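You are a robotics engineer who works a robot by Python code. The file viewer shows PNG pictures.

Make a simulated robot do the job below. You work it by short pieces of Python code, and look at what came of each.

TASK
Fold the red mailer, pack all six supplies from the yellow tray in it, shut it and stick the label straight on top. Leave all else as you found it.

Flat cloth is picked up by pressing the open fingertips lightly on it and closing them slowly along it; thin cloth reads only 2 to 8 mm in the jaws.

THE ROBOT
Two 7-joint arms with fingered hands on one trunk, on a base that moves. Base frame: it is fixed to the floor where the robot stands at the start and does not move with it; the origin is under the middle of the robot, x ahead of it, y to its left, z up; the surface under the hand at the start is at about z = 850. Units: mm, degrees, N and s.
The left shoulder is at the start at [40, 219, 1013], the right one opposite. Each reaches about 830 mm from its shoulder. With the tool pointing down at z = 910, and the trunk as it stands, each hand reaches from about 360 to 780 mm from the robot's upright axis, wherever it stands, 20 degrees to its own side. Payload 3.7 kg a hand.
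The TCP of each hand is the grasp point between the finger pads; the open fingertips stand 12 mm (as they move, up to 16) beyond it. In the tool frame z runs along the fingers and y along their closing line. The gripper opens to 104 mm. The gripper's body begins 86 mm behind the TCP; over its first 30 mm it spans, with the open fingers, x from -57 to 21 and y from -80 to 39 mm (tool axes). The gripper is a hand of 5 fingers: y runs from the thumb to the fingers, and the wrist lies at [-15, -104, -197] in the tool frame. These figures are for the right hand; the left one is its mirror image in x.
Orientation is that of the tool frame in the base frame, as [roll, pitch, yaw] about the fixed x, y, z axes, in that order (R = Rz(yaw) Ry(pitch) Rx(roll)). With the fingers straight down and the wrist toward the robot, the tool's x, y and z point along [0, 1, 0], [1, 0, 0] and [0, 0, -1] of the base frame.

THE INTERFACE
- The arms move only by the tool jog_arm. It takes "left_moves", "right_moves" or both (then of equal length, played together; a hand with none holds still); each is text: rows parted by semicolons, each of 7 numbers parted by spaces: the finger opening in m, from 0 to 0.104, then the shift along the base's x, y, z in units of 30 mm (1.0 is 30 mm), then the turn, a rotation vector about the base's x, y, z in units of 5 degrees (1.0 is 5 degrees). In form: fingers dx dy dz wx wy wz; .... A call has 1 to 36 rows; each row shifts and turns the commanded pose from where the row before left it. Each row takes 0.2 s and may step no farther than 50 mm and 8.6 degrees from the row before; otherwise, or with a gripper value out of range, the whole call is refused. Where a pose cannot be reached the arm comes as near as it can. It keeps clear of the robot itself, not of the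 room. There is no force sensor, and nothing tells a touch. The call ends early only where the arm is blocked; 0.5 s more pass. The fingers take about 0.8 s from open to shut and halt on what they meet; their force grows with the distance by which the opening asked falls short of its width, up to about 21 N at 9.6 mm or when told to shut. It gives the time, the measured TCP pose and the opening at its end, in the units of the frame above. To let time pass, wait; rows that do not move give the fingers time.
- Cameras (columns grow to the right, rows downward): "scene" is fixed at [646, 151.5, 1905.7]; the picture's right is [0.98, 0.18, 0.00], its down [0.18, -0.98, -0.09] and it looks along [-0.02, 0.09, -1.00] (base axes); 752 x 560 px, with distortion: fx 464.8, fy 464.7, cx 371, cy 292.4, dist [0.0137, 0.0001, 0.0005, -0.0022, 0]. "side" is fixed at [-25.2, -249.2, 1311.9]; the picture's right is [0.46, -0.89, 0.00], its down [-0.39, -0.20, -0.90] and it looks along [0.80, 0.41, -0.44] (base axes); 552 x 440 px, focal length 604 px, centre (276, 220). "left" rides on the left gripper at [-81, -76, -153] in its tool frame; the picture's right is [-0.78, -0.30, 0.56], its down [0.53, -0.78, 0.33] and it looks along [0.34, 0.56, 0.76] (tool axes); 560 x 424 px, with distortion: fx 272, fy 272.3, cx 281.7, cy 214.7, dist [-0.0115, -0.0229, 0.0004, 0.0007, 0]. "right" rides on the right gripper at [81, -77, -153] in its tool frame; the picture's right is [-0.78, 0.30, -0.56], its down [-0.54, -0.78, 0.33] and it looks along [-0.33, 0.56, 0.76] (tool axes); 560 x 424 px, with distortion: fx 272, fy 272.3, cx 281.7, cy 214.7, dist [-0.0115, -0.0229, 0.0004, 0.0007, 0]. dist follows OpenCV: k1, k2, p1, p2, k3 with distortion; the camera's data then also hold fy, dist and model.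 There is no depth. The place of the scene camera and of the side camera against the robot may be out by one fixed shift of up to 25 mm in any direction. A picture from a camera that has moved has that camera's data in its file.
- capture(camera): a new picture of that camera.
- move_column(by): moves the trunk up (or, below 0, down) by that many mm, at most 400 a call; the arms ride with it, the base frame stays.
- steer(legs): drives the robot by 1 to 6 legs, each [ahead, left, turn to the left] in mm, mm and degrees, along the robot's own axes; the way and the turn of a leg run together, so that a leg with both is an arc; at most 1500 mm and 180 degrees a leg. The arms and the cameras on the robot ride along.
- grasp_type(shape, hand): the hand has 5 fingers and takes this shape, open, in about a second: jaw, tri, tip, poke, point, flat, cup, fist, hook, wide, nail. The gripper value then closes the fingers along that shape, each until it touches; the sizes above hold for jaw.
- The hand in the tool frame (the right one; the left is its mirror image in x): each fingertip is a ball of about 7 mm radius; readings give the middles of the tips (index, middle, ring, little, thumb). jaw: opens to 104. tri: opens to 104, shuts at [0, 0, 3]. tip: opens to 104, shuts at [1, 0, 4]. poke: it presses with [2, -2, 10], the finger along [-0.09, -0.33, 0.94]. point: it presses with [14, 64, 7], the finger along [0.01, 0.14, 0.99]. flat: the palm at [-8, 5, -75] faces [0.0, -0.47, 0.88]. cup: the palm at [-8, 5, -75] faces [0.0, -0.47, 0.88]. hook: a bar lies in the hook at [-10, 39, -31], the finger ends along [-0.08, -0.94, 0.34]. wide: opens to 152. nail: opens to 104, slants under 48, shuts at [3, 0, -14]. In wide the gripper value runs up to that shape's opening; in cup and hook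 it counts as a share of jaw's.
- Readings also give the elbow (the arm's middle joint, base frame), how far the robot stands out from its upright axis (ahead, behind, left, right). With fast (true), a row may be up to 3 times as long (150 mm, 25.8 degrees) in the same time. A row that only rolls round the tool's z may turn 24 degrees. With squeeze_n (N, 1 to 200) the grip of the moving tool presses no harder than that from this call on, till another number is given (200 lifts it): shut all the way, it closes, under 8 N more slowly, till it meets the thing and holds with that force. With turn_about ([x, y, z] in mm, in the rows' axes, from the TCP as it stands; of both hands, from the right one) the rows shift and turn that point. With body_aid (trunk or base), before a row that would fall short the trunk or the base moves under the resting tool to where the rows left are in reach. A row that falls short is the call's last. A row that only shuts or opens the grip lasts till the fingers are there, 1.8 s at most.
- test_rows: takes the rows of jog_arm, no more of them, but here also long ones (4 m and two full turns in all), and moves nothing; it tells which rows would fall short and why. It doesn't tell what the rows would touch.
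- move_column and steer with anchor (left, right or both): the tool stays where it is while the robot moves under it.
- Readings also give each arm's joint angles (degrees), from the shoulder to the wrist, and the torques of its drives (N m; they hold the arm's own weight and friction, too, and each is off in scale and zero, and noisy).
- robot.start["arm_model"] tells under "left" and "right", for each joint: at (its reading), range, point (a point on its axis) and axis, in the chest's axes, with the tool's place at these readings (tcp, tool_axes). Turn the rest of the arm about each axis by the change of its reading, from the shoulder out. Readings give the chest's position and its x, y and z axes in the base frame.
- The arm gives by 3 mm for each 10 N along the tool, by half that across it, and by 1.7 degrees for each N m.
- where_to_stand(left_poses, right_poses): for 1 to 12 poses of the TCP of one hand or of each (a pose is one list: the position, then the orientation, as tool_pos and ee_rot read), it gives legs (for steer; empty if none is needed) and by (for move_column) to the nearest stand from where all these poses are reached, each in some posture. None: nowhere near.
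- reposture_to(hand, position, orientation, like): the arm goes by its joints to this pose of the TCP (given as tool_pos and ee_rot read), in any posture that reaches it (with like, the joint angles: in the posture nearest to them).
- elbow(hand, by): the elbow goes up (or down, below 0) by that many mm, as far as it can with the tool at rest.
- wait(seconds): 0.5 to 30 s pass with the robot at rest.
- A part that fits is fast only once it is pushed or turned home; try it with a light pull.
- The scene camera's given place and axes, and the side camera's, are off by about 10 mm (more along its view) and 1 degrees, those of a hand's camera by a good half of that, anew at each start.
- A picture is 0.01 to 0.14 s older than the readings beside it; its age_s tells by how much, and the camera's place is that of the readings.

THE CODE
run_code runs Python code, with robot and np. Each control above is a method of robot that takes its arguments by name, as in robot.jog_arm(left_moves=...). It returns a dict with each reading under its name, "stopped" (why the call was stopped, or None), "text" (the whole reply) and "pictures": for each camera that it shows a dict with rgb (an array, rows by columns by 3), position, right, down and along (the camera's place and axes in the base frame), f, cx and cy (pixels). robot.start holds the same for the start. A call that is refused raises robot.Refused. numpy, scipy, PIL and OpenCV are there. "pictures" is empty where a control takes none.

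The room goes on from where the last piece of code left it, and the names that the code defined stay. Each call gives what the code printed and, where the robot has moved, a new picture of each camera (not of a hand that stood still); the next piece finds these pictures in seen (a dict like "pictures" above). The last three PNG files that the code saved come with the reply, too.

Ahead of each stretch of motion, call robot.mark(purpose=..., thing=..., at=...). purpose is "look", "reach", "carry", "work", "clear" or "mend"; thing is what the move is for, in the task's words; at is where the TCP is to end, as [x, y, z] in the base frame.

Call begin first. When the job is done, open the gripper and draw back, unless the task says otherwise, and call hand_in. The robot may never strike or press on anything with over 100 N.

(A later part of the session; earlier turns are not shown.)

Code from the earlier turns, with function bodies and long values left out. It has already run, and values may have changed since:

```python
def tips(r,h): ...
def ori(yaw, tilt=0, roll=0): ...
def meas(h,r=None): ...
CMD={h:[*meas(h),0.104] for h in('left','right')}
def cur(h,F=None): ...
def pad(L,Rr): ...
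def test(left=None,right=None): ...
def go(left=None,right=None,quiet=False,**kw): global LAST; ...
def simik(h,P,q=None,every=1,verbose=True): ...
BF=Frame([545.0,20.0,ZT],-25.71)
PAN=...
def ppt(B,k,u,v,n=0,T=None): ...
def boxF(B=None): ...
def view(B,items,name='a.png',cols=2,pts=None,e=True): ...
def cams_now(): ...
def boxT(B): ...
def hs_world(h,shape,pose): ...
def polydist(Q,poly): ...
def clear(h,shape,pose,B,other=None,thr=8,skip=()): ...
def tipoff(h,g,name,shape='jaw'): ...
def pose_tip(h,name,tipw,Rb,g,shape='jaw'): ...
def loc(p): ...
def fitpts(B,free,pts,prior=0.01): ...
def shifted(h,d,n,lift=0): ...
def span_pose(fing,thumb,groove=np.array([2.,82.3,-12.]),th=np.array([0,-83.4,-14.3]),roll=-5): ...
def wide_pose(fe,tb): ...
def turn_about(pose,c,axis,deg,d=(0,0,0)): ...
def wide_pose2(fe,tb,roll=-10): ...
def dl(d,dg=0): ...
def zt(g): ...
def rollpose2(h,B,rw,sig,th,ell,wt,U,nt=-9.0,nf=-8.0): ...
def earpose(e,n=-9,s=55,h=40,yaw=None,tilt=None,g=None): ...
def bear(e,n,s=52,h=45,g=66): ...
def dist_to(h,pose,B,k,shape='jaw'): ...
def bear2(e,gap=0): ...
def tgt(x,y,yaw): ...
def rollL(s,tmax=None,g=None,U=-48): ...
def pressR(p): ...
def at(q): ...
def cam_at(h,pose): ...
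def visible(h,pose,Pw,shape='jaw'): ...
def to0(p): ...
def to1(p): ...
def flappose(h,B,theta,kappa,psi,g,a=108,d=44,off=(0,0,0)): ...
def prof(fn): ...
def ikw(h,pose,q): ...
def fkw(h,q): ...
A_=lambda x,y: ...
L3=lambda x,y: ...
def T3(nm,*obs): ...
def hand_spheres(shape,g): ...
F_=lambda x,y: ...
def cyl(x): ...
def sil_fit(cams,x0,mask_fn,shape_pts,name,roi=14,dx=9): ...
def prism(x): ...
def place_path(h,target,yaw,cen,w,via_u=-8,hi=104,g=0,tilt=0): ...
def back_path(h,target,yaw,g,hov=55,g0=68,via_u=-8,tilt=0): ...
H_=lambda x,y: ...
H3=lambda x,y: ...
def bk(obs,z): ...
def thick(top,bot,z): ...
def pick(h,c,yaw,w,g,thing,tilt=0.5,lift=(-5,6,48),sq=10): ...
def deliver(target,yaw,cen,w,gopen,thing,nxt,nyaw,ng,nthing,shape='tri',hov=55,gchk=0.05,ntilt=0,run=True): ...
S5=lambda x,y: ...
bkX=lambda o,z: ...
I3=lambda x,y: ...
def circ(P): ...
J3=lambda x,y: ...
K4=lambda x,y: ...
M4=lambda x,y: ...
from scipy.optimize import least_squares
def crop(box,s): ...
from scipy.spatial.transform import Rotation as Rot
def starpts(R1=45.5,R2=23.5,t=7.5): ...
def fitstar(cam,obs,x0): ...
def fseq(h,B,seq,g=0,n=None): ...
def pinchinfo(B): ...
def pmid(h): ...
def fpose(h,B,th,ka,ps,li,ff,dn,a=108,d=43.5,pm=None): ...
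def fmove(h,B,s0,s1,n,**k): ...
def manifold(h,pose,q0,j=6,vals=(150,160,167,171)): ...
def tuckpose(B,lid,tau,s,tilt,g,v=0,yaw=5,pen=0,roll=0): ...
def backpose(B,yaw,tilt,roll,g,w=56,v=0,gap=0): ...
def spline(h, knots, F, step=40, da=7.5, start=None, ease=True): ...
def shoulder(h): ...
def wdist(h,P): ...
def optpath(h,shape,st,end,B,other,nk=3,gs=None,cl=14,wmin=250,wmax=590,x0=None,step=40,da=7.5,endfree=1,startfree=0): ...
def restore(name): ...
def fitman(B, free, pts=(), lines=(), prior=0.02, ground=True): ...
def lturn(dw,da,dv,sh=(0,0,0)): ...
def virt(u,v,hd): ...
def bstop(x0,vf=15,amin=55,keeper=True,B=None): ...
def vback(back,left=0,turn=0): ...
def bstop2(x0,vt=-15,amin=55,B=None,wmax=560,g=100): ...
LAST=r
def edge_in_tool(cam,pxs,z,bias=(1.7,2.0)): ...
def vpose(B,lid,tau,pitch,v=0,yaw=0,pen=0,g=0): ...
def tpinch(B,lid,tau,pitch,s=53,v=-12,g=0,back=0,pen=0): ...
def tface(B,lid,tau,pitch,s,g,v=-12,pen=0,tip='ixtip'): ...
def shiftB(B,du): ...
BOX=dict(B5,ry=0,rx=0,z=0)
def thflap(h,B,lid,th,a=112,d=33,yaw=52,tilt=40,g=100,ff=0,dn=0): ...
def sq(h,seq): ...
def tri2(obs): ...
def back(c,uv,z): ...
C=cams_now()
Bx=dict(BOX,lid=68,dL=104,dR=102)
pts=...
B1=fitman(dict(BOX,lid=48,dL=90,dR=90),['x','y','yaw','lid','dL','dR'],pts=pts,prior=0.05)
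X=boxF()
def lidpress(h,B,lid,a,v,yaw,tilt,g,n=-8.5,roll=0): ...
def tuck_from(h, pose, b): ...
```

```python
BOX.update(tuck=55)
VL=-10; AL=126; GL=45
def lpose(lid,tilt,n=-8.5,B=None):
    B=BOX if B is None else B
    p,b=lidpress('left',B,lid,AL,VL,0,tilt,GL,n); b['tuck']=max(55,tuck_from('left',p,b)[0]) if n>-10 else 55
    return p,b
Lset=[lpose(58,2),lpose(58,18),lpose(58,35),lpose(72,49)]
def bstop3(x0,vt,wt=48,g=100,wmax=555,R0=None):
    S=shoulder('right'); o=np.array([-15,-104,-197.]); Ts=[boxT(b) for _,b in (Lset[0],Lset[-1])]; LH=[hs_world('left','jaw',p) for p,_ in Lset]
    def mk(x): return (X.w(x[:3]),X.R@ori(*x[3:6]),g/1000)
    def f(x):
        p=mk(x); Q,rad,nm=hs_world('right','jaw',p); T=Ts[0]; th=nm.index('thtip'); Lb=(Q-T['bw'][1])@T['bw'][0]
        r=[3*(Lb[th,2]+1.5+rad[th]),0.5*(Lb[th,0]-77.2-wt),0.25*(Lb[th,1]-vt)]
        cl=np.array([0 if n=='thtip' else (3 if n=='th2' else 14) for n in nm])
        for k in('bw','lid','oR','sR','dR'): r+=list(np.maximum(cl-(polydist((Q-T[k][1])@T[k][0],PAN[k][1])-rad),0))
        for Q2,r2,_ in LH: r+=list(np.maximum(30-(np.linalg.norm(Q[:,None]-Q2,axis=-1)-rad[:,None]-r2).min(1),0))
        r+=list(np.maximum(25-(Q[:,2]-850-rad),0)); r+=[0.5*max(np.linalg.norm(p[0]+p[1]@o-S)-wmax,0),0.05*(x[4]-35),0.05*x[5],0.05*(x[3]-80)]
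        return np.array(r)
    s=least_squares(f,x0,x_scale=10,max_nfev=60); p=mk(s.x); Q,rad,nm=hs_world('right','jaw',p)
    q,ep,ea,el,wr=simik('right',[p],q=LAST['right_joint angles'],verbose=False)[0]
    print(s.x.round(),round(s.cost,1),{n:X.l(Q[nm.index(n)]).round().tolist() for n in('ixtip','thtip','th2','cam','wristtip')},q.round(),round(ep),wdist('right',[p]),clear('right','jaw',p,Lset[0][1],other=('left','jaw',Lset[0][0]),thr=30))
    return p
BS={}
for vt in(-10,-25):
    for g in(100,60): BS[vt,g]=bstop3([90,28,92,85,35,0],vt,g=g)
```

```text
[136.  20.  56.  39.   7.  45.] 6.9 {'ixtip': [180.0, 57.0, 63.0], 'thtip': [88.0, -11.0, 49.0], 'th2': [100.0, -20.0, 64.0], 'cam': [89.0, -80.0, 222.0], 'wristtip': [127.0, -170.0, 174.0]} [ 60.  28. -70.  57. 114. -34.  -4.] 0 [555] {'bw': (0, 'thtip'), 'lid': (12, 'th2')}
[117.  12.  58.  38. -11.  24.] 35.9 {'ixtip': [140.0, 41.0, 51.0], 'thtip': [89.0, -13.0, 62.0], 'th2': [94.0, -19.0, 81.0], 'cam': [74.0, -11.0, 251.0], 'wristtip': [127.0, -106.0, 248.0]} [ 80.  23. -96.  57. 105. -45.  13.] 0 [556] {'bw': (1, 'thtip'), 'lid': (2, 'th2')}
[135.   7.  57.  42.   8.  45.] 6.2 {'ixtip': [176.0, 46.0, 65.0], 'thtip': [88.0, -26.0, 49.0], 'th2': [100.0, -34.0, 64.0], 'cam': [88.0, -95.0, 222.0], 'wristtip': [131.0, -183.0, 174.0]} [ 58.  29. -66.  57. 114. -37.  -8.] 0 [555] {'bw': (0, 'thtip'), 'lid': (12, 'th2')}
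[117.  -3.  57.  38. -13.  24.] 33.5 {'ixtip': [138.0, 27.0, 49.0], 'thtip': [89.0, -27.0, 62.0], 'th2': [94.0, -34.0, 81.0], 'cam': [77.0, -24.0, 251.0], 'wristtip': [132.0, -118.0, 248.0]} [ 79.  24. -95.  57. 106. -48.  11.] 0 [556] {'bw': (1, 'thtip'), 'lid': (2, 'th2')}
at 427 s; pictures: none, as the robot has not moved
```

```python
def bst(l): return dict(BOX,lid=l,dL=89,dR=89)
rs=[(47.5,131,-42,64,47.5,-8.5),(49,131,-50,64,45,-8.5),(51.5,130,-53,64,39,-8.5),(54,130,-55,64,32,-8.5),(56.5,130,-55,64,26,-8.5),(58,130,-55,64,22,-8.5)]
ls=[(47.5,126,45,-58,47.5,-14),(49,127,53,-58,45,-13),(51.5,127,56,-58,39,-11.5),(54,127,58,-57,32,-11)]
PR=[lidpress('right',BOX,l,a,v,y,t,100,n)[0] for l,a,v,y,t,n in rs]
PL=[lidpress('left',BOX,l,a,v,y,t,100,n)[0] for l,a,v,y,t,n in ls]
kn=[lidpress('left',BOX,58,a,v,y,t,g,n)[0] for a,v,y,t,g,n in[(130,56,-51,19,96,-27),(128,40,-35,6,78,-40),(126,12,-15,0,56,-36),(126,VL+2,-2,0,GL,-22)]]
PL+=spline('left',[loc(k) for k in kn],X,step=30,da=7.8,start=loc(PL[-1]),ease=False)
PL+=[lpose(58,1,-14)[0],lpose(58,2,-8.5)[0]]
PL,PR=pad(PL,PR); Bs=[bst(rs[min(i,5)][0]) for i in range(len(PL))]
for i in range(len(PL)):
    print(i,'L',X.l(PL[i][0]).round(),round(PL[i][2]*1000),clear('left','jaw',PL[i],Bs[i],other=('right','jaw',PR[i]),thr=12))
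for i in range(6): print(i,'R',X.l(PR[i][0]+PR[i][1]@tipoff('right',100,'thtip')).round(),clear('right','jaw',PR[i],Bs[i],thr=12))
test(left=PL,right=PR); print(wdist('left',PL),wdist('right',PR))
```

```text
0 L [-17.  83. 131.] 100 {'lid': (0, 'ix1'), 'tuck': (0, 'ix1'), 'eFL': (8, 'thtip'), 'dL': (1, 'th2'), 'oL': (7, 'thtip'), 'sL': (5, 'thtip'), 'iL': (7, 'thtip')}
1 L [-22.  93. 130.] 100 {'lid': (1, 'ix1'), 'tuck': (2, 'ix1'), 'eFL': (12, 'thtip'), 'dL': (11, 'thtip'), 'oL': (9, 'thtip'), 'sL': (8, 'thtip')}
2 L [-29.  99. 130.] 100 {'lid': (3, 'ix2'), 'tuck': (4, 'ix1')}
3 L [-36. 103. 132.] 100 {'lid': (2, 'ixtip'), 'tuck': (8, 'ix1')}
4 L [-40. 104. 143.] 98 {'lid': (12, 'ixtip')}
5 L [-42. 100. 154.] 95 {}
6 L [-41.  92. 164.] 88 {}
7 L [-40.  80. 172.] 82 {'tuck': (10, 'thtip')}
8 L [-37.  65. 177.] 75 {}
9 L [-36.  49. 179.] 66 {}
10 L [-36.  32. 177.] 58 {}
11 L [-38.  15. 172.] 51 {}
12 L [-42.  -1. 164.] 45 {'tuck': (6, 'thtip')}
13 L [-46.  -4. 157.] 45 {'lid': (5, 'midtip'), 'tuck': (1, 'thtip')}
14 L [-50.  -4. 152.] 45 {'lid': (0, 'midtip'), 'tuck': (-4, 'thtip')}
0 R [ -36. -115.   86.] {'lid': (-3, 'ix1'), 'tuck': (-2, 'ix1'), 'eFR': (8, 'thtip'), 'dR': (2, 'th2'), 'oR': (6, 'thtip'), 'sR': (5, 'thtip'), 'iR': (6, 'thtip')}
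1 R [ -41. -126.   87.] {'lid': (-1, 'ix1'), 'tuck': (-1, 'ix1'), 'eFR': (11, 'thtip'), 'dR': (11, 'thtip'), 'oR': (8, 'thtip'), 'sR': (8, 'thtip')}
2 R [ -47. -136.   91.] {'lid': (0, 'ixtip'), 'tuck': (3, 'ix1')}
3 R [ -55. -145.   99.] {'lid': (0, 'ixtip'), 'tuck': (6, 'ix1')}
4 R [ -61. -150.  105.] {'lid': (0, 'ixtip'), 'tuck': (9, 'ix2')}
5 R [ -64. -153.  110.] {'lid': (0, 'ixtip'), 'tuck': (10, 'ix2')}
15 rows: left hand would fall short: row 9, 10, 11, 12, 13, 14 (row 9: joint 3 at its end (1 is at the shoulder); short by 13.0 mm and 6.0 degrees; another posture of the arm reaches the last pose; with body_aid the robot looks for a place from which the rows are in reach)
left fingertips at the last pose, as now bent (base frame): [[582.0, -100.0, 1000.0], [589.0, -84.0, 999.0], [597.0, -69.0, 1003.0], [598.0, -54.0, 1020.0], [481.0, -44.0, 997.0]]
right fingertips at the last pose, as now bent (base frame): [[536.0, -128.0, 1004.0], [547.0, -141.0, 1003.0], [557.0, -155.0, 1007.0], [559.0, -172.0, 1023.0], [458.0, -197.0, 963.0]]
[481, 478, 467, 453, 434, 419, 405, 396, 391, 386, 385, 382, 379, 372, 366] [327, 320, 307, 295, 289, 287, 287, 287, 287, 287, 287, 287, 287, 287, 287]
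at 429 s; pictures: scene, side
```

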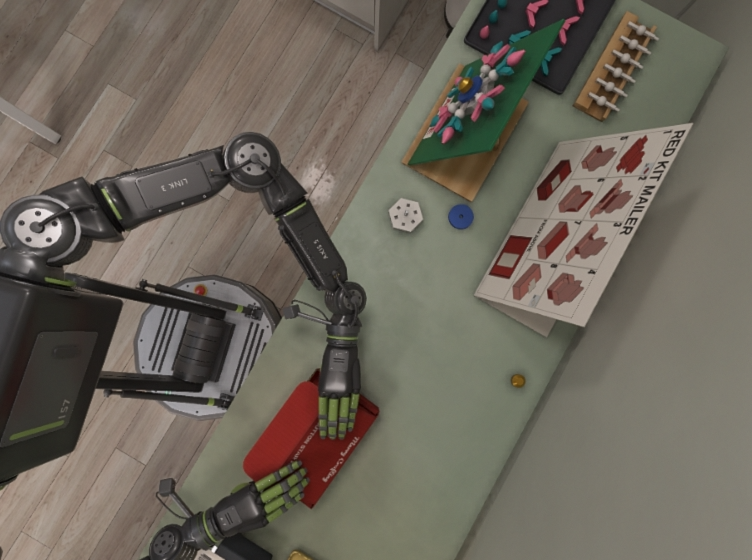

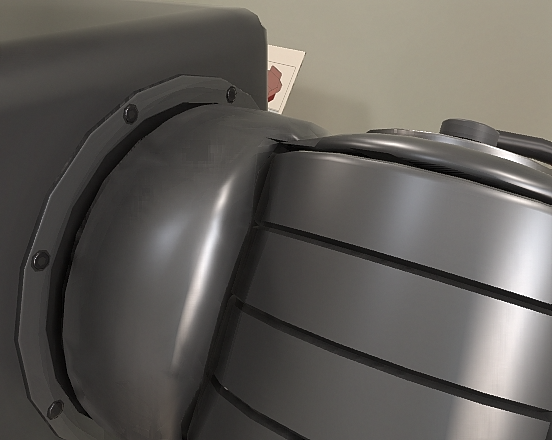

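```python
print([ (j['range']) for j in robot.start['arm_model']['left']['joints']] if 'joints' in robot.start['arm_model']['left'] else robot.start['arm_model']['left'].keys())
o=simik('left',PL+[lpose(58,t)[0] for t in(10,18,26,35)]+[lpose(65,42)[0],lpose(72,49)[0]],q=LAST['left_joint angles'],verbose=False)
for i,(q,ep,ea,el,wr) in enumerate(o): print(i,q.round(),round(ep,1),round(ea,1),BF.l(el).round())
print(LAST['left_elbow'] if 'left_elbow' in LAST else LAST.keys())
```

```text
dict_keys(['at', 'range', 'point', 'axis', 'slides', 'tcp', 'tool_axes', 'A', 'P', 'R0', 'q0', 'lo', 'hi'])
0 [ 67.  45. -90.  84.  -1.  38.  68.] 0.0 0.0 [-877. -141. -569.]
1 [ 67.  46. -88.  85.  -7.  38.  74.] 0.0 0.0 [-885. -140. -568.]
2 [ 70.  48. -90.  88. -16.  36.  84.] 0.0 0.0 [-891. -136. -553.]
3 [ 76.  49. -93.  92. -27.  32.  97.] 0.0 0.0 [-894. -132. -533.]
4 [  85.   49. -101.   97.  -39.   28.  115.] 0.0 0.0 [-892. -128. -500.]
5 [  98.   47. -113.  101.  -48.   23.  132.] 0.0 0.0 [-878. -128. -453.]
6 [ 115.   38. -132.  105.  -40.   13.  139.] 0.0 0.0 [-847. -144. -380.]
7 [ 127.   26. -146.  107.  -14.    6.  130.] 0.0 0.0 [-802. -182. -316.]
8 [ 132.   17. -147.  108.  -43.    3.  172.] 20.1 2.4 [-772. -216. -285.]
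9 [ 103.   34. -106.  109.   72.  -45.   41.] 0.0 0.0 [-810. -140. -422.]
10 [ 94.  31. -94. 109.  65. -59.  50.] 0.0 0.0 [-789. -141. -460.]
11 [ 90.  27. -91. 110.  58. -68.  60.] 0.0 0.0 [-767. -148. -477.]
12 [ 90.  22. -92. 111.  54. -75.  72.] 0.0 0.0 [-745. -157. -480.]
13 [ 89.  22. -93. 113.  51. -76.  76.] 0.0 0.0 [-742. -158. -485.]
14 [ 88.  22. -93. 114.  49. -76.  77.] 0.0 0.0 [-745. -157. -489.]
15 [ 84.  24. -93. 119.  36. -78.  82.] 0.0 0.0 [-755. -155. -511.]
16 [ 77.  26. -93. 123.  21. -80.  83.] 0.0 0.0 [-766. -156. -543.]
17 [ 68.  27. -91. 125.   6. -80.  82.] 0.0 0.0 [-782. -163. -585.]
18 [ 57.  28. -87. 126. -11. -78.  79.] 0.0 0.0 [-806. -179. -636.]
19 [ 44.  29. -83. 125. -28. -72.  78.] 0.0 0.0 [-838. -205. -681.]
20 [ 34.  29. -80. 121. -44. -65.  81.] 0.0 0.0 [-868. -232. -713.]
[391.7, 395.6, 1142.2]
at 429 s; pictures: none, as the robot has not moved
```

```python
def mkL(ls,kk):
    PL=[lidpress('left',BOX,l,a,v,y,t,100,n)[0] for l,a,v,y,t,n in ls]
    kn=[lidpress('left',BOX,58,a,v,y,t,g,n)[0] for a,v,y,t,g,n in kk]
    PL+=spline('left',[loc(k) for k in kn],X,step=30,da=7.8,start=loc(PL[-1]),ease=False)
    return PL+[lpose(58,2,-14)[0],lpose(58,2,-8.5)[0]]
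ls=[(47.5,126,45,-58,47.5,-14),(49,127,54,-57,46,-14),(50,128,62,-54,44,-20)]
for kk in ([(130,68,-44,42,88,-60),(128,52,-27,37,62,-76),(126,22,-11,26,GL,-60),(126,VL+4,-2,9,GL,-28)],
           [(130,68,-44,38,88,-58),(128,52,-28,31,62,-68),(126,22,-12,20,GL,-52),(126,VL+4,-2,7,GL,-26)]):
    PL=mkL(ls,kk); PR=[lidpress('right',BOX,l,a,v,y,t,100,n)[0] for l,a,v,y,t,n in rs]
    PL,PR=pad(PL,PR); Bs=[bst(rs[min(i,5)][0]) for i in range(len(PL))]
    ext=[lpose(58,t)[0] for t in(10,18,26,35)]+[lpose(65,42)[0],lpose(72,49)[0]]
    o=simik('left',PL+ext,verbose=False)
    for i in range(len(PL)):
        print(i,'L',X.l(PL[i][0]).round(),round(PL[i][2]*1000),o[i][0].round(),clear('left','jaw',PL[i],Bs[i],other=('right','jaw',PR[i]),thr=12))
    print([x[0].round().tolist() for x in o[len(PL):]])
    test(left=PL+ext,right=PR)
```

```text
0 L [-17.  83. 131.] 100 [ 67.  45. -90.  84.  -1.  38.  68.] {'lid': (0, 'ix1'), 'tuck': (0, 'ix1'), 'eFL': (8, 'thtip'), 'dL': (1, 'th2'), 'oL': (7, 'thtip'), 'sL': (5, 'thtip'), 'iL': (7, 'thtip')}
1 L [-21.  93. 130.] 100 [ 66.  47. -87.  85.  -6.  37.  72.] {'lid': (1, 'ix1'), 'tuck': (2, 'ix1'), 'eFL': (11, 'thtip'), 'dL': (10, 'thtip'), 'oL': (8, 'thtip'), 'sL': (7, 'thtip'), 'iL': (11, 'thtip')}
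2 L [-23. 101. 136.] 100 [ 66.  49. -86.  89. -10.  33.  77.] {'lid': (12, 'ix1')}
3 L [-20. 101. 156.] 91 [ 68.  52. -87.  97. -13.  20.  84.] {'dL': (11, 'thtip')}
4 L [-17.  96. 172.] 81 [ 75.  53. -93. 105. -14.   7.  90.] {'lid': (10, 'th2'), 'dL': (2, 'thtip')}
5 L [-12.  84. 182.] 70 [  84.   52. -101.  111.   -6.   -8.   88.] {'lid': (-8, 'thtip'), 'tuck': (-4, 'th2'), 'dL': (-2, 'thtip')}
6 L [-10.  69. 187.] 61 [ 83.  49. -99. 116.   8. -23.  78.] {'lid': (2, 'thtip'), 'tuck': (3, 'thtip')}
7 L [-11.  53. 188.] 54 [ 80.  45. -93. 119.  17. -38.  70.] {'lid': (4, 'thtip'), 'tuck': (5, 'thtip')}
8 L [-15.  39. 184.] 48 [ 76.  40. -87. 121.  21. -53.  68.] {'lid': (3, 'thtip'), 'tuck': (3, 'thtip')}
9 L [-22.  25. 179.] 45 [ 75.  34. -84. 121.  26. -64.  68.] {'lid': (2, 'thtip'), 'tuck': (1, 'thtip')}
10 L [-30.  13. 172.] 45 [ 77.  29. -84. 120.  32. -72.  69.] {'lid': (7, 'thtip'), 'tuck': (1, 'thtip')}
11 L [-38.   1. 165.] 45 [ 81.  25. -86. 117.  39. -78.  73.] {'tuck': (0, 'thtip')}
12 L [-46.  -4. 157.] 45 [ 85.  22. -89. 113.  48. -79.  74.] {'lid': (5, 'midtip'), 'tuck': (0, 'thtip')}
13 L [-50.  -4. 152.] 45 [ 86.  22. -91. 114.  48. -78.  76.] {'lid': (0, 'midtip'), 'tuck': (-4, 'thtip')}
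[[83.0, 24.0, -93.0, 119.0, 35.0, -78.0, 81.0], [77.0, 26.0, -92.0, 123.0, 21.0, -80.0, 83.0], [68.0, 27.0, -90.0, 125.0, 6.0, -81.0, 82.0], [56.0, 28.0, -87.0, 126.0, -11.0, -78.0, 79.0], [44.0, 29.0, -83.0, 125.0, -28.0, -72.0, 78.0], [34.0, 29.0, -80.0, 121.0, -44.0, -65.0, 81.0]]
20 rows: right hand would fall short: row 8, 9, 10, 11, 12, 13, 14, 15, 16, 17, 18, 19, 20 (row 8: joint 3, 5 at its end (1 is at the shoulder); short by 3.0 mm and 1.0 degrees; another posture of the arm reaches the last pose; with body_aid the robot looks for a place from which the rows are in reach)
left fingertips at the last pose, as now bent (base frame): [[559.0, -88.0, 993.0], [567.0, -73.0, 993.0], [572.0, -57.0, 996.0], [564.0, -38.0, 1004.0], [493.0, -50.0, 907.0]]
right fingertips at the last pose, as now bent (base frame): [[536.0, -129.0, 1002.0], [547.0, -141.0, 1003.0], [557.0, -155.0, 1007.0], [559.0, -172.0, 1023.0], [458.0, -197.0, 963.0]]
0 L [-17.  83. 131.] 100 [ 67.  45. -90.  84.  -1.  38.  68.] {'lid': (0, 'ix1'), 'tuck': (0, 'ix1'), 'eFL': (8, 'thtip'), 'dL': (1, 'th2'), 'oL': (7, 'thtip'), 'sL': (5, 'thtip'), 'iL': (7, 'thtip')}
1 L [-21.  93. 130.] 100 [ 66.  47. -87.  85.  -6.  37.  72.] {'lid': (1, 'ix1'), 'tuck': (2, 'ix1'), 'eFL': (11, 'thtip'), 'dL': (10, 'thtip'), 'oL': (8, 'thtip'), 'sL': (7, 'thtip'), 'iL': (11, 'thtip')}
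2 L [-23. 101. 136.] 100 [ 66.  49. -86.  89. -10.  33.  77.] {'lid': (12, 'ix1')}
3 L [-23. 103. 154.] 93 [ 71.  52. -90.  97. -16.  21.  88.] {}
4 L [-21.  99. 169.] 84 [  82.   53. -100.  104.  -19.    9.   98.] {'dL': (10, 'thtip')}
5 L [-18.  89. 179.] 73 [  94.   50. -113.  110.   -8.   -4.   95.] {'lid': (-4, 'thtip'), 'tuck': (-1, 'thtip'), 'dL': (1, 'thtip')}
6 L [-16.  74. 183.] 62 [  95.   48. -110.  115.   15.  -18.   77.] {'lid': (-4, 'thtip'), 'tuck': (-4, 'thtip')}
7 L [-16.  59. 184.] 56 [ 87.  45. -99. 118.  28. -34.  65.] {'lid': (1, 'thtip'), 'tuck': (1, 'thtip')}
8 L [-19.  44. 182.] 50 [ 82.  41. -90. 119.  31. -49.  63.] {'lid': (3, 'thtip'), 'tuck': (2, 'thtip')}
9 L [-24.  30. 177.] 45 [ 79.  35. -86. 120.  33. -62.  65.] {'lid': (4, 'thtip'), 'tuck': (2, 'thtip')}
10 L [-31.  15. 171.] 45 [ 80.  30. -85. 118.  37. -71.  68.] {'lid': (9, 'thtip'), 'tuck': (2, 'thtip')}
11 L [-40.   1. 164.] 45 [ 83.  24. -87. 116.  42. -77.  73.] {'tuck': (1, 'thtip')}
12 L [-46.  -4. 157.] 45 [ 86.  22. -90. 113.  48. -78.  75.] {'lid': (5, 'midtip'), 'tuck': (0, 'thtip')}
13 L [-50.  -4. 152.] 45 [ 86.  22. -91. 114.  48. -77.  76.] {'lid': (0, 'midtip'), 'tuck': (-4, 'thtip')}
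[[83.0, 24.0, -93.0, 119.0, 35.0, -78.0, 81.0], [77.0, 26.0, -92.0, 123.0, 21.0, -80.0, 83.0], [68.0, 27.0, -90.0, 125.0, 6.0, -81.0, 82.0], [56.0, 28.0, -87.0, 126.0, -11.0, -78.0, 79.0], [44.0, 29.0, -83.0, 125.0, -28.0, -72.0, 78.0], [34.0, 29.0, -80.0, 121.0, -44.0, -65.0, 81.0]]
20 rows: right hand would fall short: row 8, 9, 10, 11, 12, 13, 14, 15, 16, 17, 18, 19, 20 (row 8: joint 3, 5 at its end (1 is at the shoulder); short by 3.0 mm and 1.0 degrees; another posture of the arm reaches the last pose; with body_aid the robot looks for a place from which the rows are in reach)
left fingertips at the last pose, as now bent (base frame): [[559.0, -88.0, 994.0], [567.0, -73.0, 993.0], [572.0, -57.0, 996.0], [564.0, -38.0, 1004.0], [493.0, -50.0, 908.0]]
right fingertips at the last pose, as now bent (base frame): [[536.0, -128.0, 1004.0], [547.0, -141.0, 1003.0], [557.0, -155.0, 1007.0], [559.0, -172.0, 1023.0], [458.0, -197.0, 963.0]]
at 432 s; pictures: scene, left, side
```

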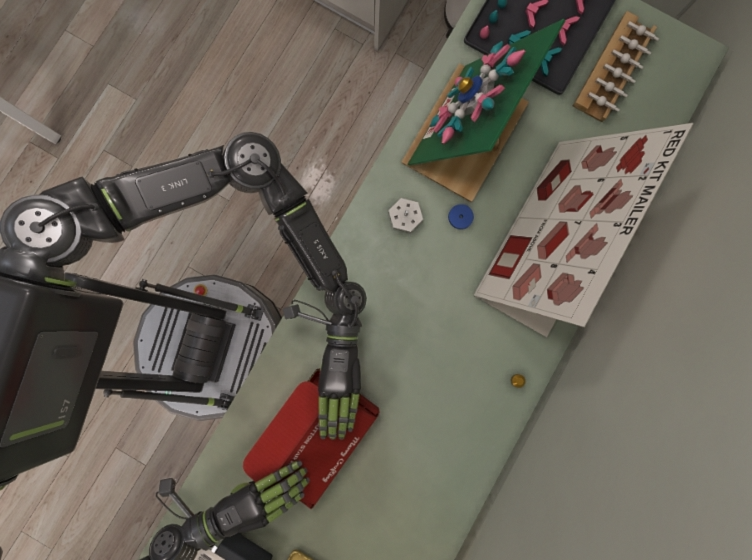

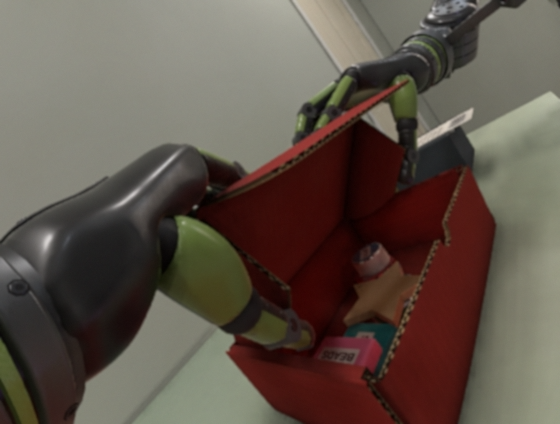

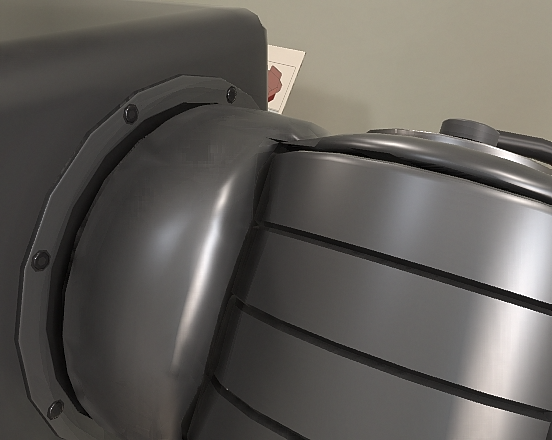

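```python
print(robot.start['arm_model']['right']['range'])
def mkR(yaw,tilt,roll):
    fr=[0.02,0.12,0.35,0.6,0.85,1]
    return [lidpress('right',BOX,l,a,v,64+(yaw-64)*f,48+(tilt-48)*f,100,n,roll*f)[0] for (l,a,v,_,_,n),f in zip(rs,fr)]
for yaw,tilt,roll in[(64,22,0),(64,30,0),(76,26,0),(80,30,0),(64,26,15),(64,26,-15),(72,26,-12),(56,26,-15),(70,34,0)]:
    P=mkR(yaw,tilt,roll); o=simik('right',P,verbose=False)
    print((yaw,tilt,roll),[x[0].round().astype(int).tolist() for x in o[3::2]],X.l(P[-1][0]+P[-1][1]@tipoff('right',100,'thtip')).round(),clear('right','jaw',P[-1],bst(58),thr=9),wdist('right',P[-1:]))
```

```text
[[-66.0, 170.0], [-23.0, 147.0], [-147.0, 147.0], [2.0, 144.0], [-164.0, 164.0], [-115.0, 115.0], [-172.0, 172.0]]
(64, 22, 0) [[98, 65, -130, 130, 150, 23, -70], [119, 54, -147, 132, 164, 24, -69]] [ -64. -153.  110.] {'lid': (0, 'ixtip')} [287]
(64, 30, 0) [[81, 68, -115, 128, 140, 22, -67], [102, 63, -135, 131, 154, 25, -71]] [ -61. -147.   95.] {'lid': (0, 'ixtip'), 'tuck': (8, 'ix1')} [291]
(76, 26, 0) [[87, 68, -117, 124, 128, 10, -54], [109, 62, -137, 122, 126, 5, -44]] [ -42. -157.  102.] {'lid': (0, 'ixtip')} [330]
(80, 30, 0) [[62, 70, -90, 121, 103, 1, -35], [50, 68, -69, 118, 102, -19, -35]] [ -35. -154.   95.] {'lid': (0, 'ixtip')} [348]
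(64, 26, 15) [[88, 68, -120, 127, 139, 18, -55], [109, 61, -140, 126, 143, 13, -43]] [ -75. -145.  102.] {'lid': (0, 'ixtip')} [312]
(64, 26, -15) [[90, 66, -123, 131, 150, 28, -81], [114, 53, -147, 136, 161, 40, -81]] [ -52. -156.  106.] {'lid': (0, 'ixtip'), 'tuck': (6, 'ix1')} [267]
(72, 26, -12) [[91, 67, -122, 127, 141, 18, -73], [114, 58, -144, 130, 155, 22, -79]] [ -40. -158.  105.] {'lid': (0, 'ixtip'), 'tuck': (8, 'ix1')} [295]
(56, 26, -15) [[87, 65, -121, 134, 154, 37, -85], [114, 45, -147, 140, 164, 55, -77]] [ -66. -151.  106.] {'lid': (0, 'ixtip'), 'tuck': (5, 'ix1')} [249]
(70, 34, 0) [[70, 70, -103, 125, 126, 15, -57], [88, 68, -120, 125, 135, 13, -60]] [ -50. -147.   88.] {'lid': (0, 'ixtip'), 'tuck': (8, 'ix1')} [316]
at 432 s; pictures: none, as the robot has not moved
```

```python
def ixp(h,p,yaw,tilt,g,roll=0): return pose_tip(h,'ixtip',X.w(p),ori(yaw,tilt,roll),g)
PR=mkR(80,30,0)
PL=[lidpress('left',BOX,l,a,v,y,t,100,n)[0] for l,a,v,y,t,n in ls]
print(X.l(PL[-1][0]+PL[-1][1]@tipoff('left',100,'ixtip')).round(), X.l(lpose(58,2)[0][0]+lpose(58,2)[0][1]@tipoff('left',GL,'ixtip')).round())
kn=[ixp('left',p,y,t,g) for p,y,t,g in[((0,72,212),-44,41,86),((0,52,226),-27,35,62),((-8,20,204),-11,22,GL),((-16,VL+3,175),-2,7,GL)]]
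PL+=spline('left',[loc(k) for k in kn],X,step=30,da=7.8,start=loc(PL[-1]),ease=False)+[lpose(58,2,-15)[0],lpose(58,2,-8.5)[0]]
PL,PR=pad(PL,PR); Bs=[bst(rs[min(i,5)][0]) for i in range(len(PL))]
o=simik('left',PL,verbose=False)
for i in range(len(PL)):
    print(i,'L',X.l(PL[i][0]).round(),round(PL[i][2]*1000),o[i][0].round(),clear('left','jaw',PL[i],Bs[i],other=('right','jaw',PR[i]),thr=14))
for i in range(6): print(i,'R',X.l(PR[i][0]+PR[i][1]@tipoff('right',100,'thtip')).round(),clear('right','jaw',PR[i],Bs[i],thr=9))
t=test(left=PL+ext,right=PR)
```

```text
[ -2.  62. 173.] [-20. -10. 150.]
0 L [-17.  83. 131.] 100 [ 67.  45. -90.  84.  -1.  38.  68.] {'lid': (0, 'ix1'), 'tuck': (0, 'ix1'), 'eFL': (8, 'thtip'), 'dL': (1, 'th2'), 'oL': (7, 'thtip'), 'sL': (5, 'thtip'), 'iL': (7, 'thtip')}
1 L [-21.  93. 130.] 100 [ 66.  47. -87.  85.  -6.  37.  72.] {'lid': (1, 'ix1'), 'tuck': (2, 'ix1'), 'eFL': (11, 'thtip'), 'dL': (10, 'thtip'), 'oL': (8, 'thtip'), 'sL': (7, 'thtip'), 'iL': (11, 'thtip')}
2 L [-23. 101. 136.] 100 [ 66.  49. -86.  89. -10.  33.  77.] {'lid': (12, 'ix1'), 'tuck': (12, 'ix1')}
3 L [-24. 105. 167.] 91 [ 71.  53. -88.  98. -14.  22.  86.] {}
4 L [-25. 101. 190.] 82 [ 80.  55. -96. 106. -16.   9.  95.] {'lid': (12, 'thtip')}
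5 L [-26.  89. 203.] 72 [  93.   54. -109.  114.   -6.   -6.   93.] {'lid': (12, 'thtip'), 'tuck': (12, 'thtip')}
6 L [-27.  72. 207.] 62 [  91.   51. -105.  120.   12.  -22.   77.] {}
7 L [-29.  56. 206.] 56 [ 86.  47. -96. 123.  24. -37.  69.] {}
8 L [-32.  41. 201.] 49 [ 82.  42. -89. 124.  28. -53.  67.] {}
9 L [-36.  27. 194.] 45 [ 80.  36. -85. 124.  32. -65.  68.] {}
10 L [-41.  13. 185.] 45 [ 82.  30. -85. 121.  38. -73.  70.] {}
11 L [-45.   0. 175.] 45 [ 85.  25. -88. 117.  44. -78.  74.] {'tuck': (14, 'thtip')}
12 L [-46.  -4. 158.] 45 [ 87.  22. -91. 113.  49. -78.  75.] {'lid': (6, 'midtip'), 'tuck': (0, 'thtip')}
13 L [-50.  -4. 152.] 45 [ 86.  22. -91. 114.  48. -77.  76.] {'lid': (0, 'midtip'), 'tuck': (-4, 'thtip')}
0 R [ -36. -115.   86.] {'lid': (-3, 'ix1'), 'tuck': (-2, 'ix1'), 'eFR': (8, 'thtip'), 'dR': (2, 'th2'), 'oR': (6, 'thtip'), 'sR': (4, 'thtip'), 'iR': (6, 'thtip')}
1 R [ -37. -126.   86.] {'lid': (-1, 'ix1'), 'tuck': (0, 'ix1'), 'oR': (7, 'thtip'), 'sR': (6, 'thtip')}
2 R [ -38. -136.   87.] {'lid': (0, 'ixtip'), 'tuck': (4, 'ix1')}
3 R [ -38. -145.   90.] {'lid': (0, 'ixtip'), 'tuck': (7, 'ix1')}
4 R [ -36. -151.   93.] {'lid': (0, 'ixtip')}
5 R [ -35. -154.   95.] {'lid': (0, 'ixtip')}
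20 rows: every row is in reach
left fingertips at the last pose, as now bent (base frame): [[558.0, -88.0, 993.0], [567.0, -73.0, 993.0], [572.0, -57.0, 996.0], [563.0, -37.0, 1005.0], [494.0, -51.0, 910.0]]
right fingertips at the last pose, as now bent (base frame): [[537.0, -127.0, 1005.0], [550.0, -138.0, 1003.0], [563.0, -149.0, 1007.0], [569.0, -166.0, 1021.0], [484.0, -210.0, 949.0]]
at 434 s; pictures: scene, left, side
```

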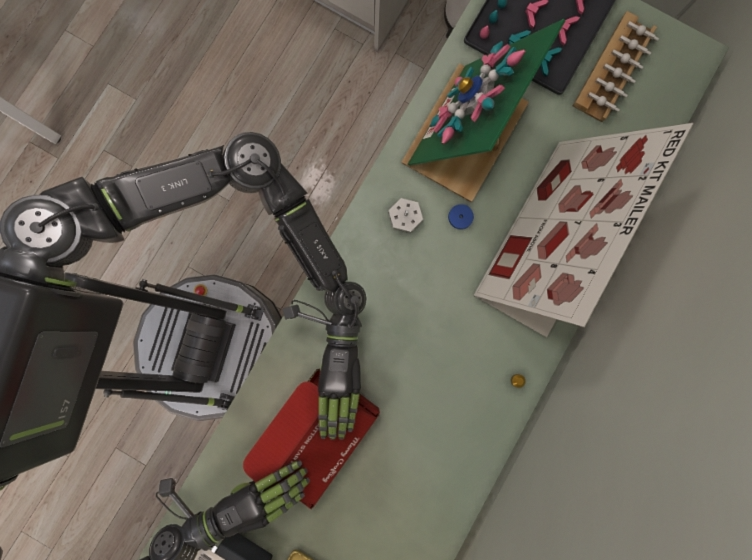

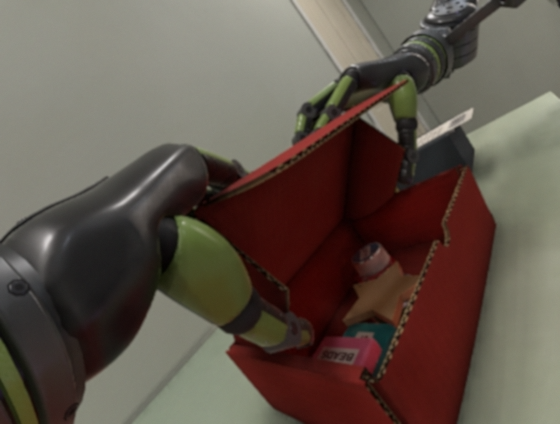

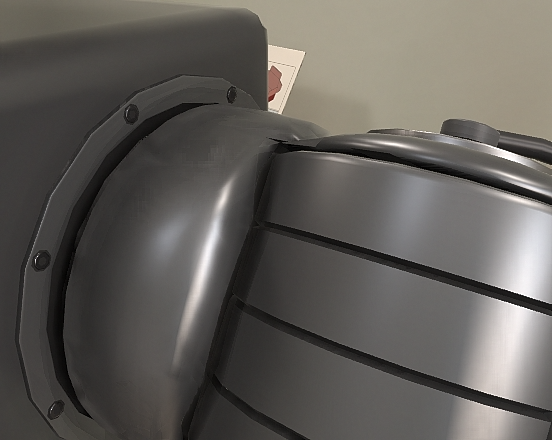

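```python
robot.mark(purpose='work',thing='lid and tuck of the mailer',at=PL[11][0].tolist())
go(left=PL[:12],right=PR[:12])
for h in('left','right'): print(h,X.l(tips(LAST,h)).round(1).tolist())
C=cams_now()
Bx=bst(58)
view(Bx,[(C['scene'],(220,340,400,540),2.8),(C['left'],(200,60,560,424),1.9),(C['right'],(0,60,360,424),1.9)],'c150.png',3)
```

```text
t 437.2
left tcp [ 33.1 -81.7 174.3] err [ 0.4 -1.  -0.7] [-0.1  0.1  0. ] g 44.3 q [ 104.   23. -107.  118.   50.  -65.   87.]
right tcp [  53.4 -190.   128. ] err [ 1.4 -2.8  1.6] [0.3 0.4 0.1] g 100.9 q [ 52.  69. -71. 119. 105. -18. -37.]
left [[-15.2, -8.2, 173.7], [-15.7, 9.3, 174.0], [-13.0, 25.3, 177.8], [-13.4, 40.9, 189.7], [-74.5, -0.1, 167.0]]
right [[-21.7, -56.7, 154.9], [-4.8, -60.7, 153.8], [12.0, -64.6, 156.6], [25.0, -77.9, 171.6], [-33.5, -156.9, 97.0]]
at 437 s; pictures: scene, right, left, side
```

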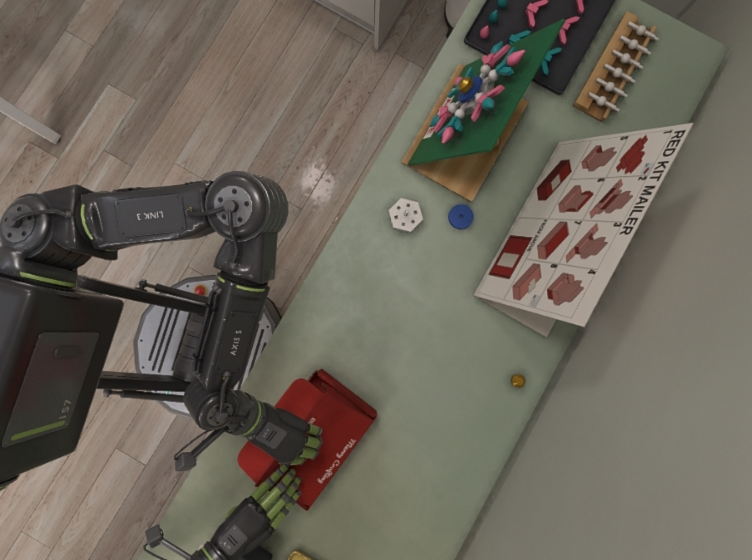

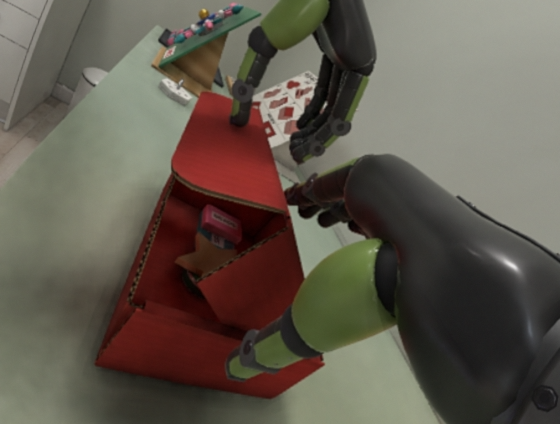

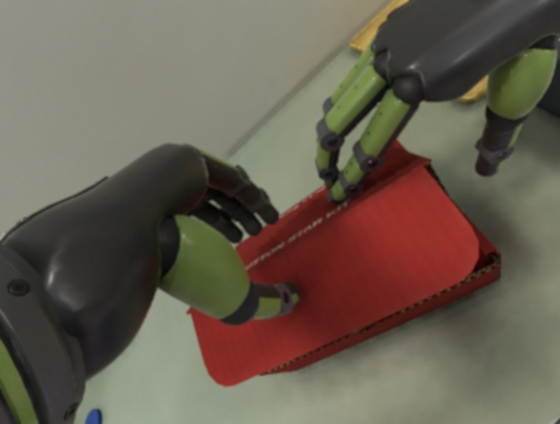

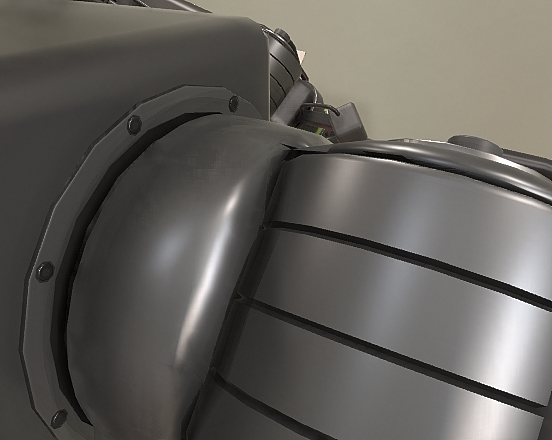

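```python
view(Bx,[(C['scene'],(220,350,400,530),4.5),(C['right'],(80,80,340,410),2.8),(C['left'],(170,120,520,400),2.8)],'c150.png',2)
view(None,[(C['scene'],(280,355,390,440),8),(C['right'],(140,150,310,340),5)],'c151.png',2)
```

```text
at 437 s; pictures: c150.png, c151.png
```

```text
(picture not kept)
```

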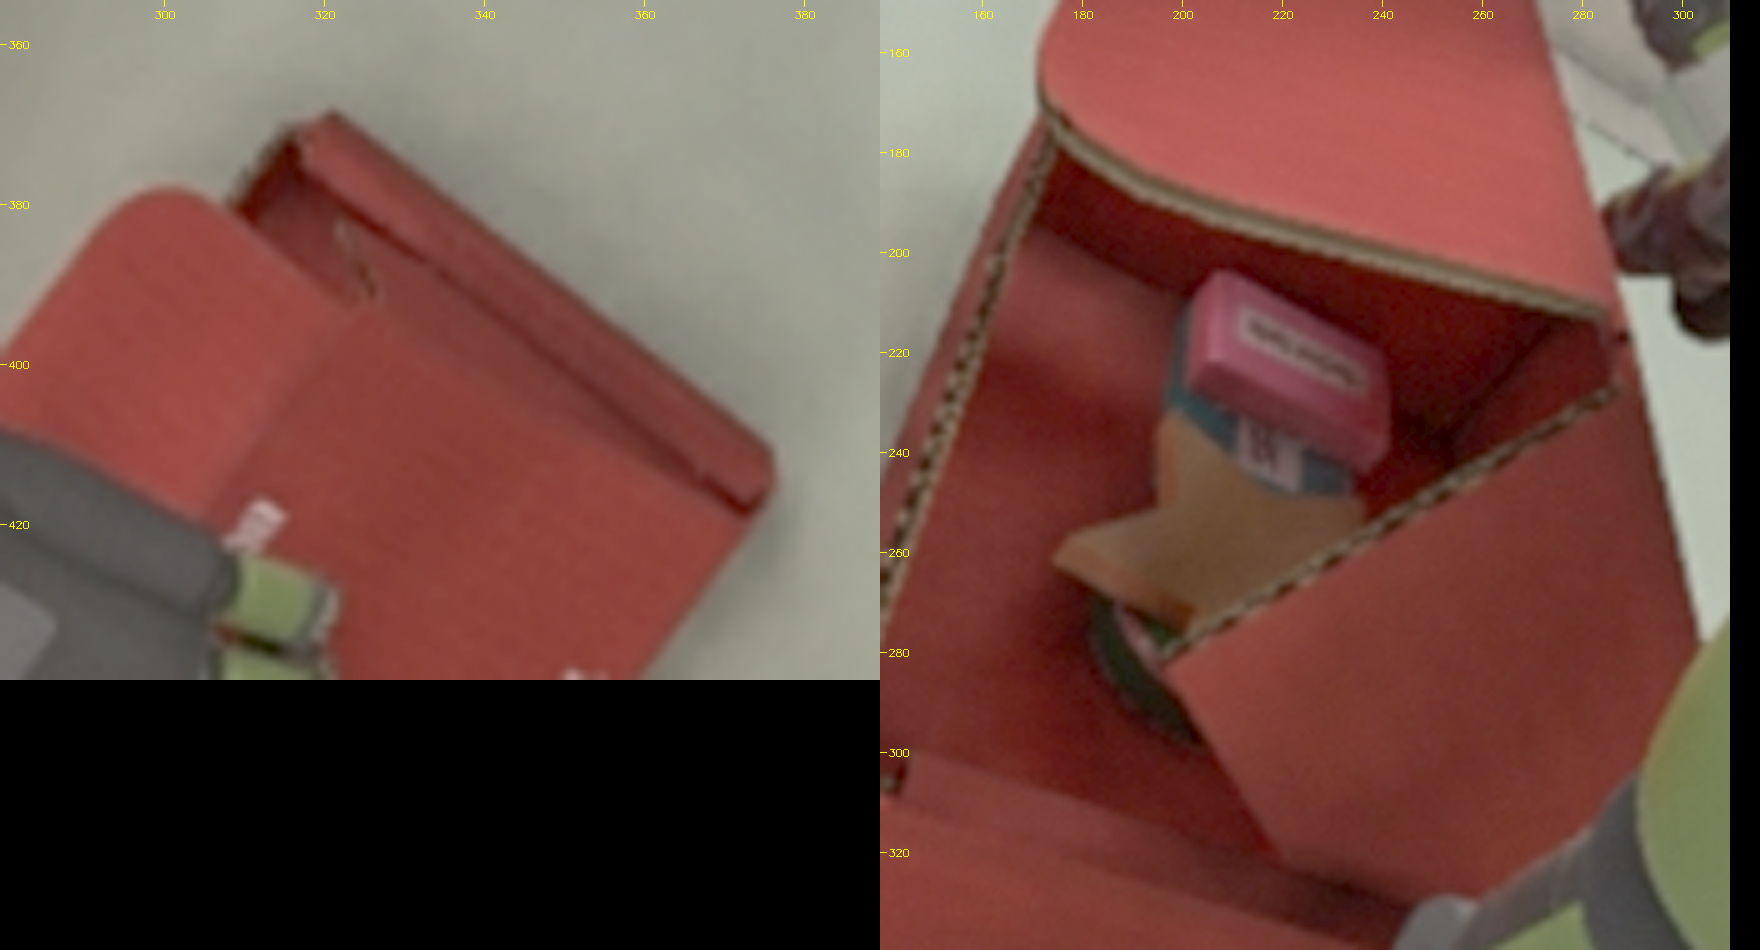

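```python
cs,cl_,cr=C['scene'],C['left'],C['right']
pts=[(cs,'lid',147.7,107.4,(372.5,419)),(cs,'lid',297.6,107.4,(325,393)),(cs,'lid',297.6,-107.4,(254.5,485)),(cs,'oR',77.6,-189.7,(306.5,510)),(cs,'base',-77.2,118.8,(321.3,368.5)),
(cr,'base',-77.2,-118.8,(96,364)),(cr,'base',77.2,-118.8,(271,397)),(cr,'oR',77.6,-189.7,(323,363)),(cr,'dR',269.2,-169.2,(196,281)),(cr,'dR',289.5,-107.4,(286,228)),
(cl_,'lid',297.6,-107.4,(430,161)),(cl_,'lid',297.6,107.4,(186,313)),(cr,'fw',-147.7,-115.7,(130,305))]
lines=[(cl_,'tuck',(362.8,-83),(362.8,83),(350,338)),(cl_,'tuck',(362.8,-83),(362.8,83),(420,302)),(cr,'tuck',(362.8,-83),(362.8,83),(183,130)),(cs,'tuck',(362.8,-83),(362.8,83),(284,392))]
B1=fitman(dict(bst(57),tuck=55),['x','y','yaw','lid','tuck','dR','fw'],pts=pts,lines=lines,prior=0.05)
view(B1,[(C['scene'],(220,350,400,530),3),(C['right'],(80,80,340,410),2.2),(C['left'],(170,120,520,400),2.2)],'c152.png',3)
T=boxT(B1); print(((tips(LAST,'right')-T['lid'][1])@T['lid'][0]).round(1))
```

```text
{'x': (73.3, 0.7), 'y': (-88.8, 0.4), 'yaw': (-1.0, 0.2), 'lid': (54.8, 0.3), 'tuck': (55.4, 4.8), 'dR': (90.7, 1.0), 'fw': (86.8, 0.7)} [ 1.7  1.6  0.2 -1.4  0.8  0.   0.8  0.3  0.  -0.2 -2.  -0.5 -0.4 -0.   0.2 -0.8 -0.3 -0.   0.9  2.6  1.3 -0.6  0.9  1.4  0.3 -2.9  3.   0.1 -1.6  1. ]
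[[ 274.1  -48.9   -8. ]
 [ 259.9  -52.7  -17.4]
 [ 248.2  -56.2  -29.9]
 [ 246.8  -69.4  -49.7]
 [ 247.  -149.4   44.2]]
at 437 s; pictures: none, as the robot has not moved
```

```python
BOX.update({k:float(B1[k]) for k in('x','y','yaw','lid','tuck')}); BOX.update(fw=86,dL=89,dR=89); X=boxF()
VL=-8
Lset=[lpose(58,2),lpose(58,18),lpose(58,35),lpose(72,49)]
bs=bstop3([135,7,57,42,8,45],-15,g=100,wmax=560)
bs2=bstop3([110,20,80,80,30,20],-15,g=100,wmax=560)
print(cur('right',X)[0], np.degrees(Rot.from_matrix(bs[1]@CMD['right'][1].T).magnitude()))
print(clear('left','jaw',Lset[0][0],Lset[0][1],other=('right','jaw',(*meas('right'),0.1)),thr=25))
```

```text
[130.  22.  63.  56.  17.  45.] 4.3 {'ixtip': [166.0, 65.0, 76.0], 'thtip': [88.0, -15.0, 49.0], 'th2': [101.0, -23.0, 64.0], 'cam': [88.0, -100.0, 215.0], 'wristtip': [144.0, -177.0, 163.0]} [ 52.  25. -50.  55. 110. -46. -19.] 0 [560] {'bw': (0, 'thtip'), 'lid': (12, 'th2')}
[130.  22.  63.  56.  17.  45.] 4.3 {'ixtip': [166.0, 65.0, 76.0], 'thtip': [88.0, -15.0, 49.0], 'th2': [101.0, -23.0, 64.0], 'cam': [88.0, -100.0, 215.0], 'wristtip': [144.0, -177.0, 163.0]} [ 52.  25. -50.  55. 110. -46. -19.] 0 [560] {'bw': (0, 'thtip'), 'lid': (12, 'th2')}
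[-19.63 -98.74 126.41] 50.77880951138377
{'lid': (0, 'midtip'), 'tuck': (0, 'thtip'), 'other': (23, 'ix2')}
at 437 s; pictures: none, as the robot has not moved
```

```python
def thp(h,p,yaw,tilt,roll=0,g=100): return pose_tip(h,'thtip',X.w(p),ori(yaw,tilt,roll),g)
print(X.l(CMD['right'][0]+CMD['right'][1]@tipoff('right',100,'thtip')).round())
kn=[thp('right',*k) for k in[((-14,-154,116),81,30,1),((55,-158,122),75,28,15),((112,-115,100),66,23,30),((114,-48,66),58,18,42),((95,-15,49),56,17,45)]]
PR=[tuple(CMD['right'])]*3+spline('right',[loc(k) for k in kn],X,step=42,da=7.5)
PL=[lpose(55,2,-15)[0],lpose(56,2,-9.5)[0],lpose(57.3,2)[0],lpose(58,2)[0]]
PL,PR=pad(PL,PR); o=simik('right',PR,verbose=False)
for i in range(len(PR)): print(i,X.l(PR[i][0]).round(),o[i][0].round(),o[i][3].round(),clear('right','jaw',PR[i],Lset[0][1],other=('left','jaw',PL[i]),thr=18))
print(wdist('right',PR)); t=test(left=PL+[lpose(58,t)[0] for t in(10,18,26,35)],right=PR)
```

```text
[ -27. -147.   95.]
0 [-20. -99. 126.] [ 50.  68. -68. 119. 100. -19. -33.] [ -85. -641.  286.] {'lid': (3, 'ixtip'), 'tuck': (17, 'ix2')}
1 [-20. -99. 126.] [ 47.  67. -65. 119.  99. -20. -33.] [ -87. -641.  281.] {'lid': (3, 'ixtip'), 'tuck': (17, 'ix2')}
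2 [-20. -99. 126.] [ 45.  67. -62. 119.  98. -21. -32.] [ -89. -641.  276.] {'lid': (3, 'ixtip'), 'tuck': (17, 'ix2')}
3 [   3. -109.  153.] [ 43.  66. -53. 115. 106. -29. -34.] [ -89. -640.  275.] {}
4 [  40. -114.  157.] [ 41.  61. -45. 106. 108. -38. -33.] [ -81. -623.  253.] {}
5 [  80. -112.  149.] [ 40.  52. -38.  94. 107. -48. -32.] [ -68. -590.  225.] {}
6 [ 113. -101.  140.] [ 42.  44. -34.  83. 103. -55. -29.] [ -53. -552.  207.] {}
7 [138. -82. 128.] [ 45.  37. -32.  73.  99. -59. -27.] [ -39. -513.  199.] {}
8 [153. -54. 110.] [ 48.  29. -30.  62.  96. -61. -25.] [ -30. -472.  194.] {}
9 [157. -21.  88.] [ 49.  23. -29.  54.  94. -60. -23.] [ -27. -436.  189.] {}
10 [144.  10.  69.] [ 48.  18. -28.  52.  91. -58. -21.] [ -33. -413.  179.] {'bw': (15, 'thtip')}
11 [137.  22.  63.] [ 47.  17. -27.  52.  89. -57. -19.] [ -38. -407.  172.] {'bw': (7, 'thtip'), 'lid': (18, 'th2')}
[346, 346, 346, 361, 400, 445, 484, 516, 543, 562, 567, 566]
16 rows: every row is in reach
left fingertips at the last pose, as now bent (base frame): [[551.0, -91.0, 999.0], [558.0, -75.0, 998.0], [564.0, -61.0, 1002.0], [566.0, -44.0, 1013.0], [509.0, -63.0, 965.0]]
right fingertips at the last pose, as now bent (base frame): [[757.0, -113.0, 928.0], [762.0, -123.0, 915.0], [769.0, -136.0, 906.0], [774.0, -159.0, 907.0], [651.0, -151.0, 900.0]]
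at 437 s; pictures: scene, side
```

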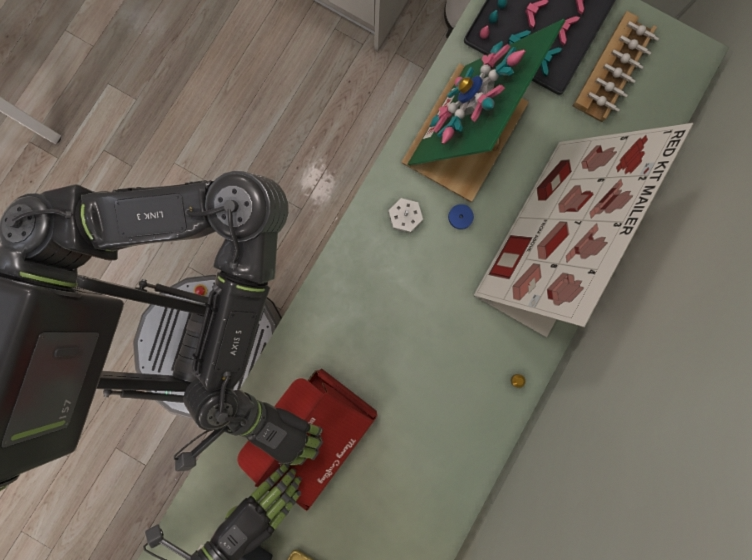

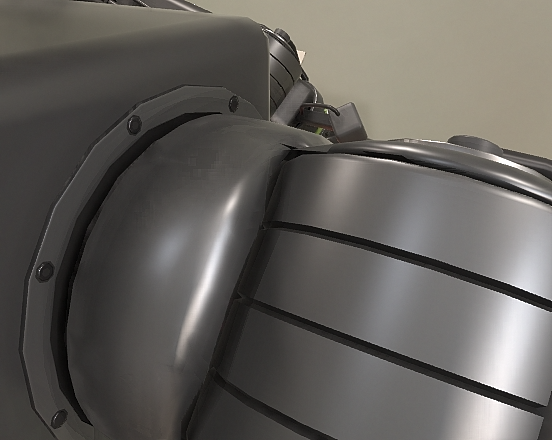

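```python
robot.mark(purpose='reach',thing='tuck and back wall of the mailer',at=PR[-1][0].tolist())
go(left=PL,right=PR)
for h in('left','right'): print(h,X.l(tips(LAST,h)).round(1).tolist())
print(BF.l(LAST['right_elbow']).round() if 'right_elbow' in LAST else '')
C=cams_now(); Bx=Lset[0][1]
view(Bx,[(C['scene'],(220,350,400,530),3),(C['right'],None,1.25),(C['left'],(150,100,560,424),1.7)],'c153.png',3)
```

```text
t 440.1
left tcp [ 23.2 -91.1 152.1] err [-0.6 -1.2 -0. ] [-0. -0.  0.] g 45.3 q [ 102.   20. -107.  116.   54.  -66.   87.]
right tcp [211.5 -71.2  62.1] err [ 1.1 -2.2 -0.7] [0.6 0.1 0.2] g 100.4 q [ 58.  28. -66.  52. 129. -42. -27.]
left [[-20.1, -9.4, 148.9], [-19.8, 7.7, 149.1], [-18.8, 24.1, 153.0], [-18.7, 39.7, 164.9], [-80.9, -2.6, 147.9]]
right [[173.2, 62.6, 76.9], [183.4, 56.7, 64.0], [195.2, 48.6, 53.9], [210.0, 30.0, 55.3], [96.3, -17.3, 48.4]]
[  -7. -448.  228.]
at 440 s; pictures: scene, right, left, side
```

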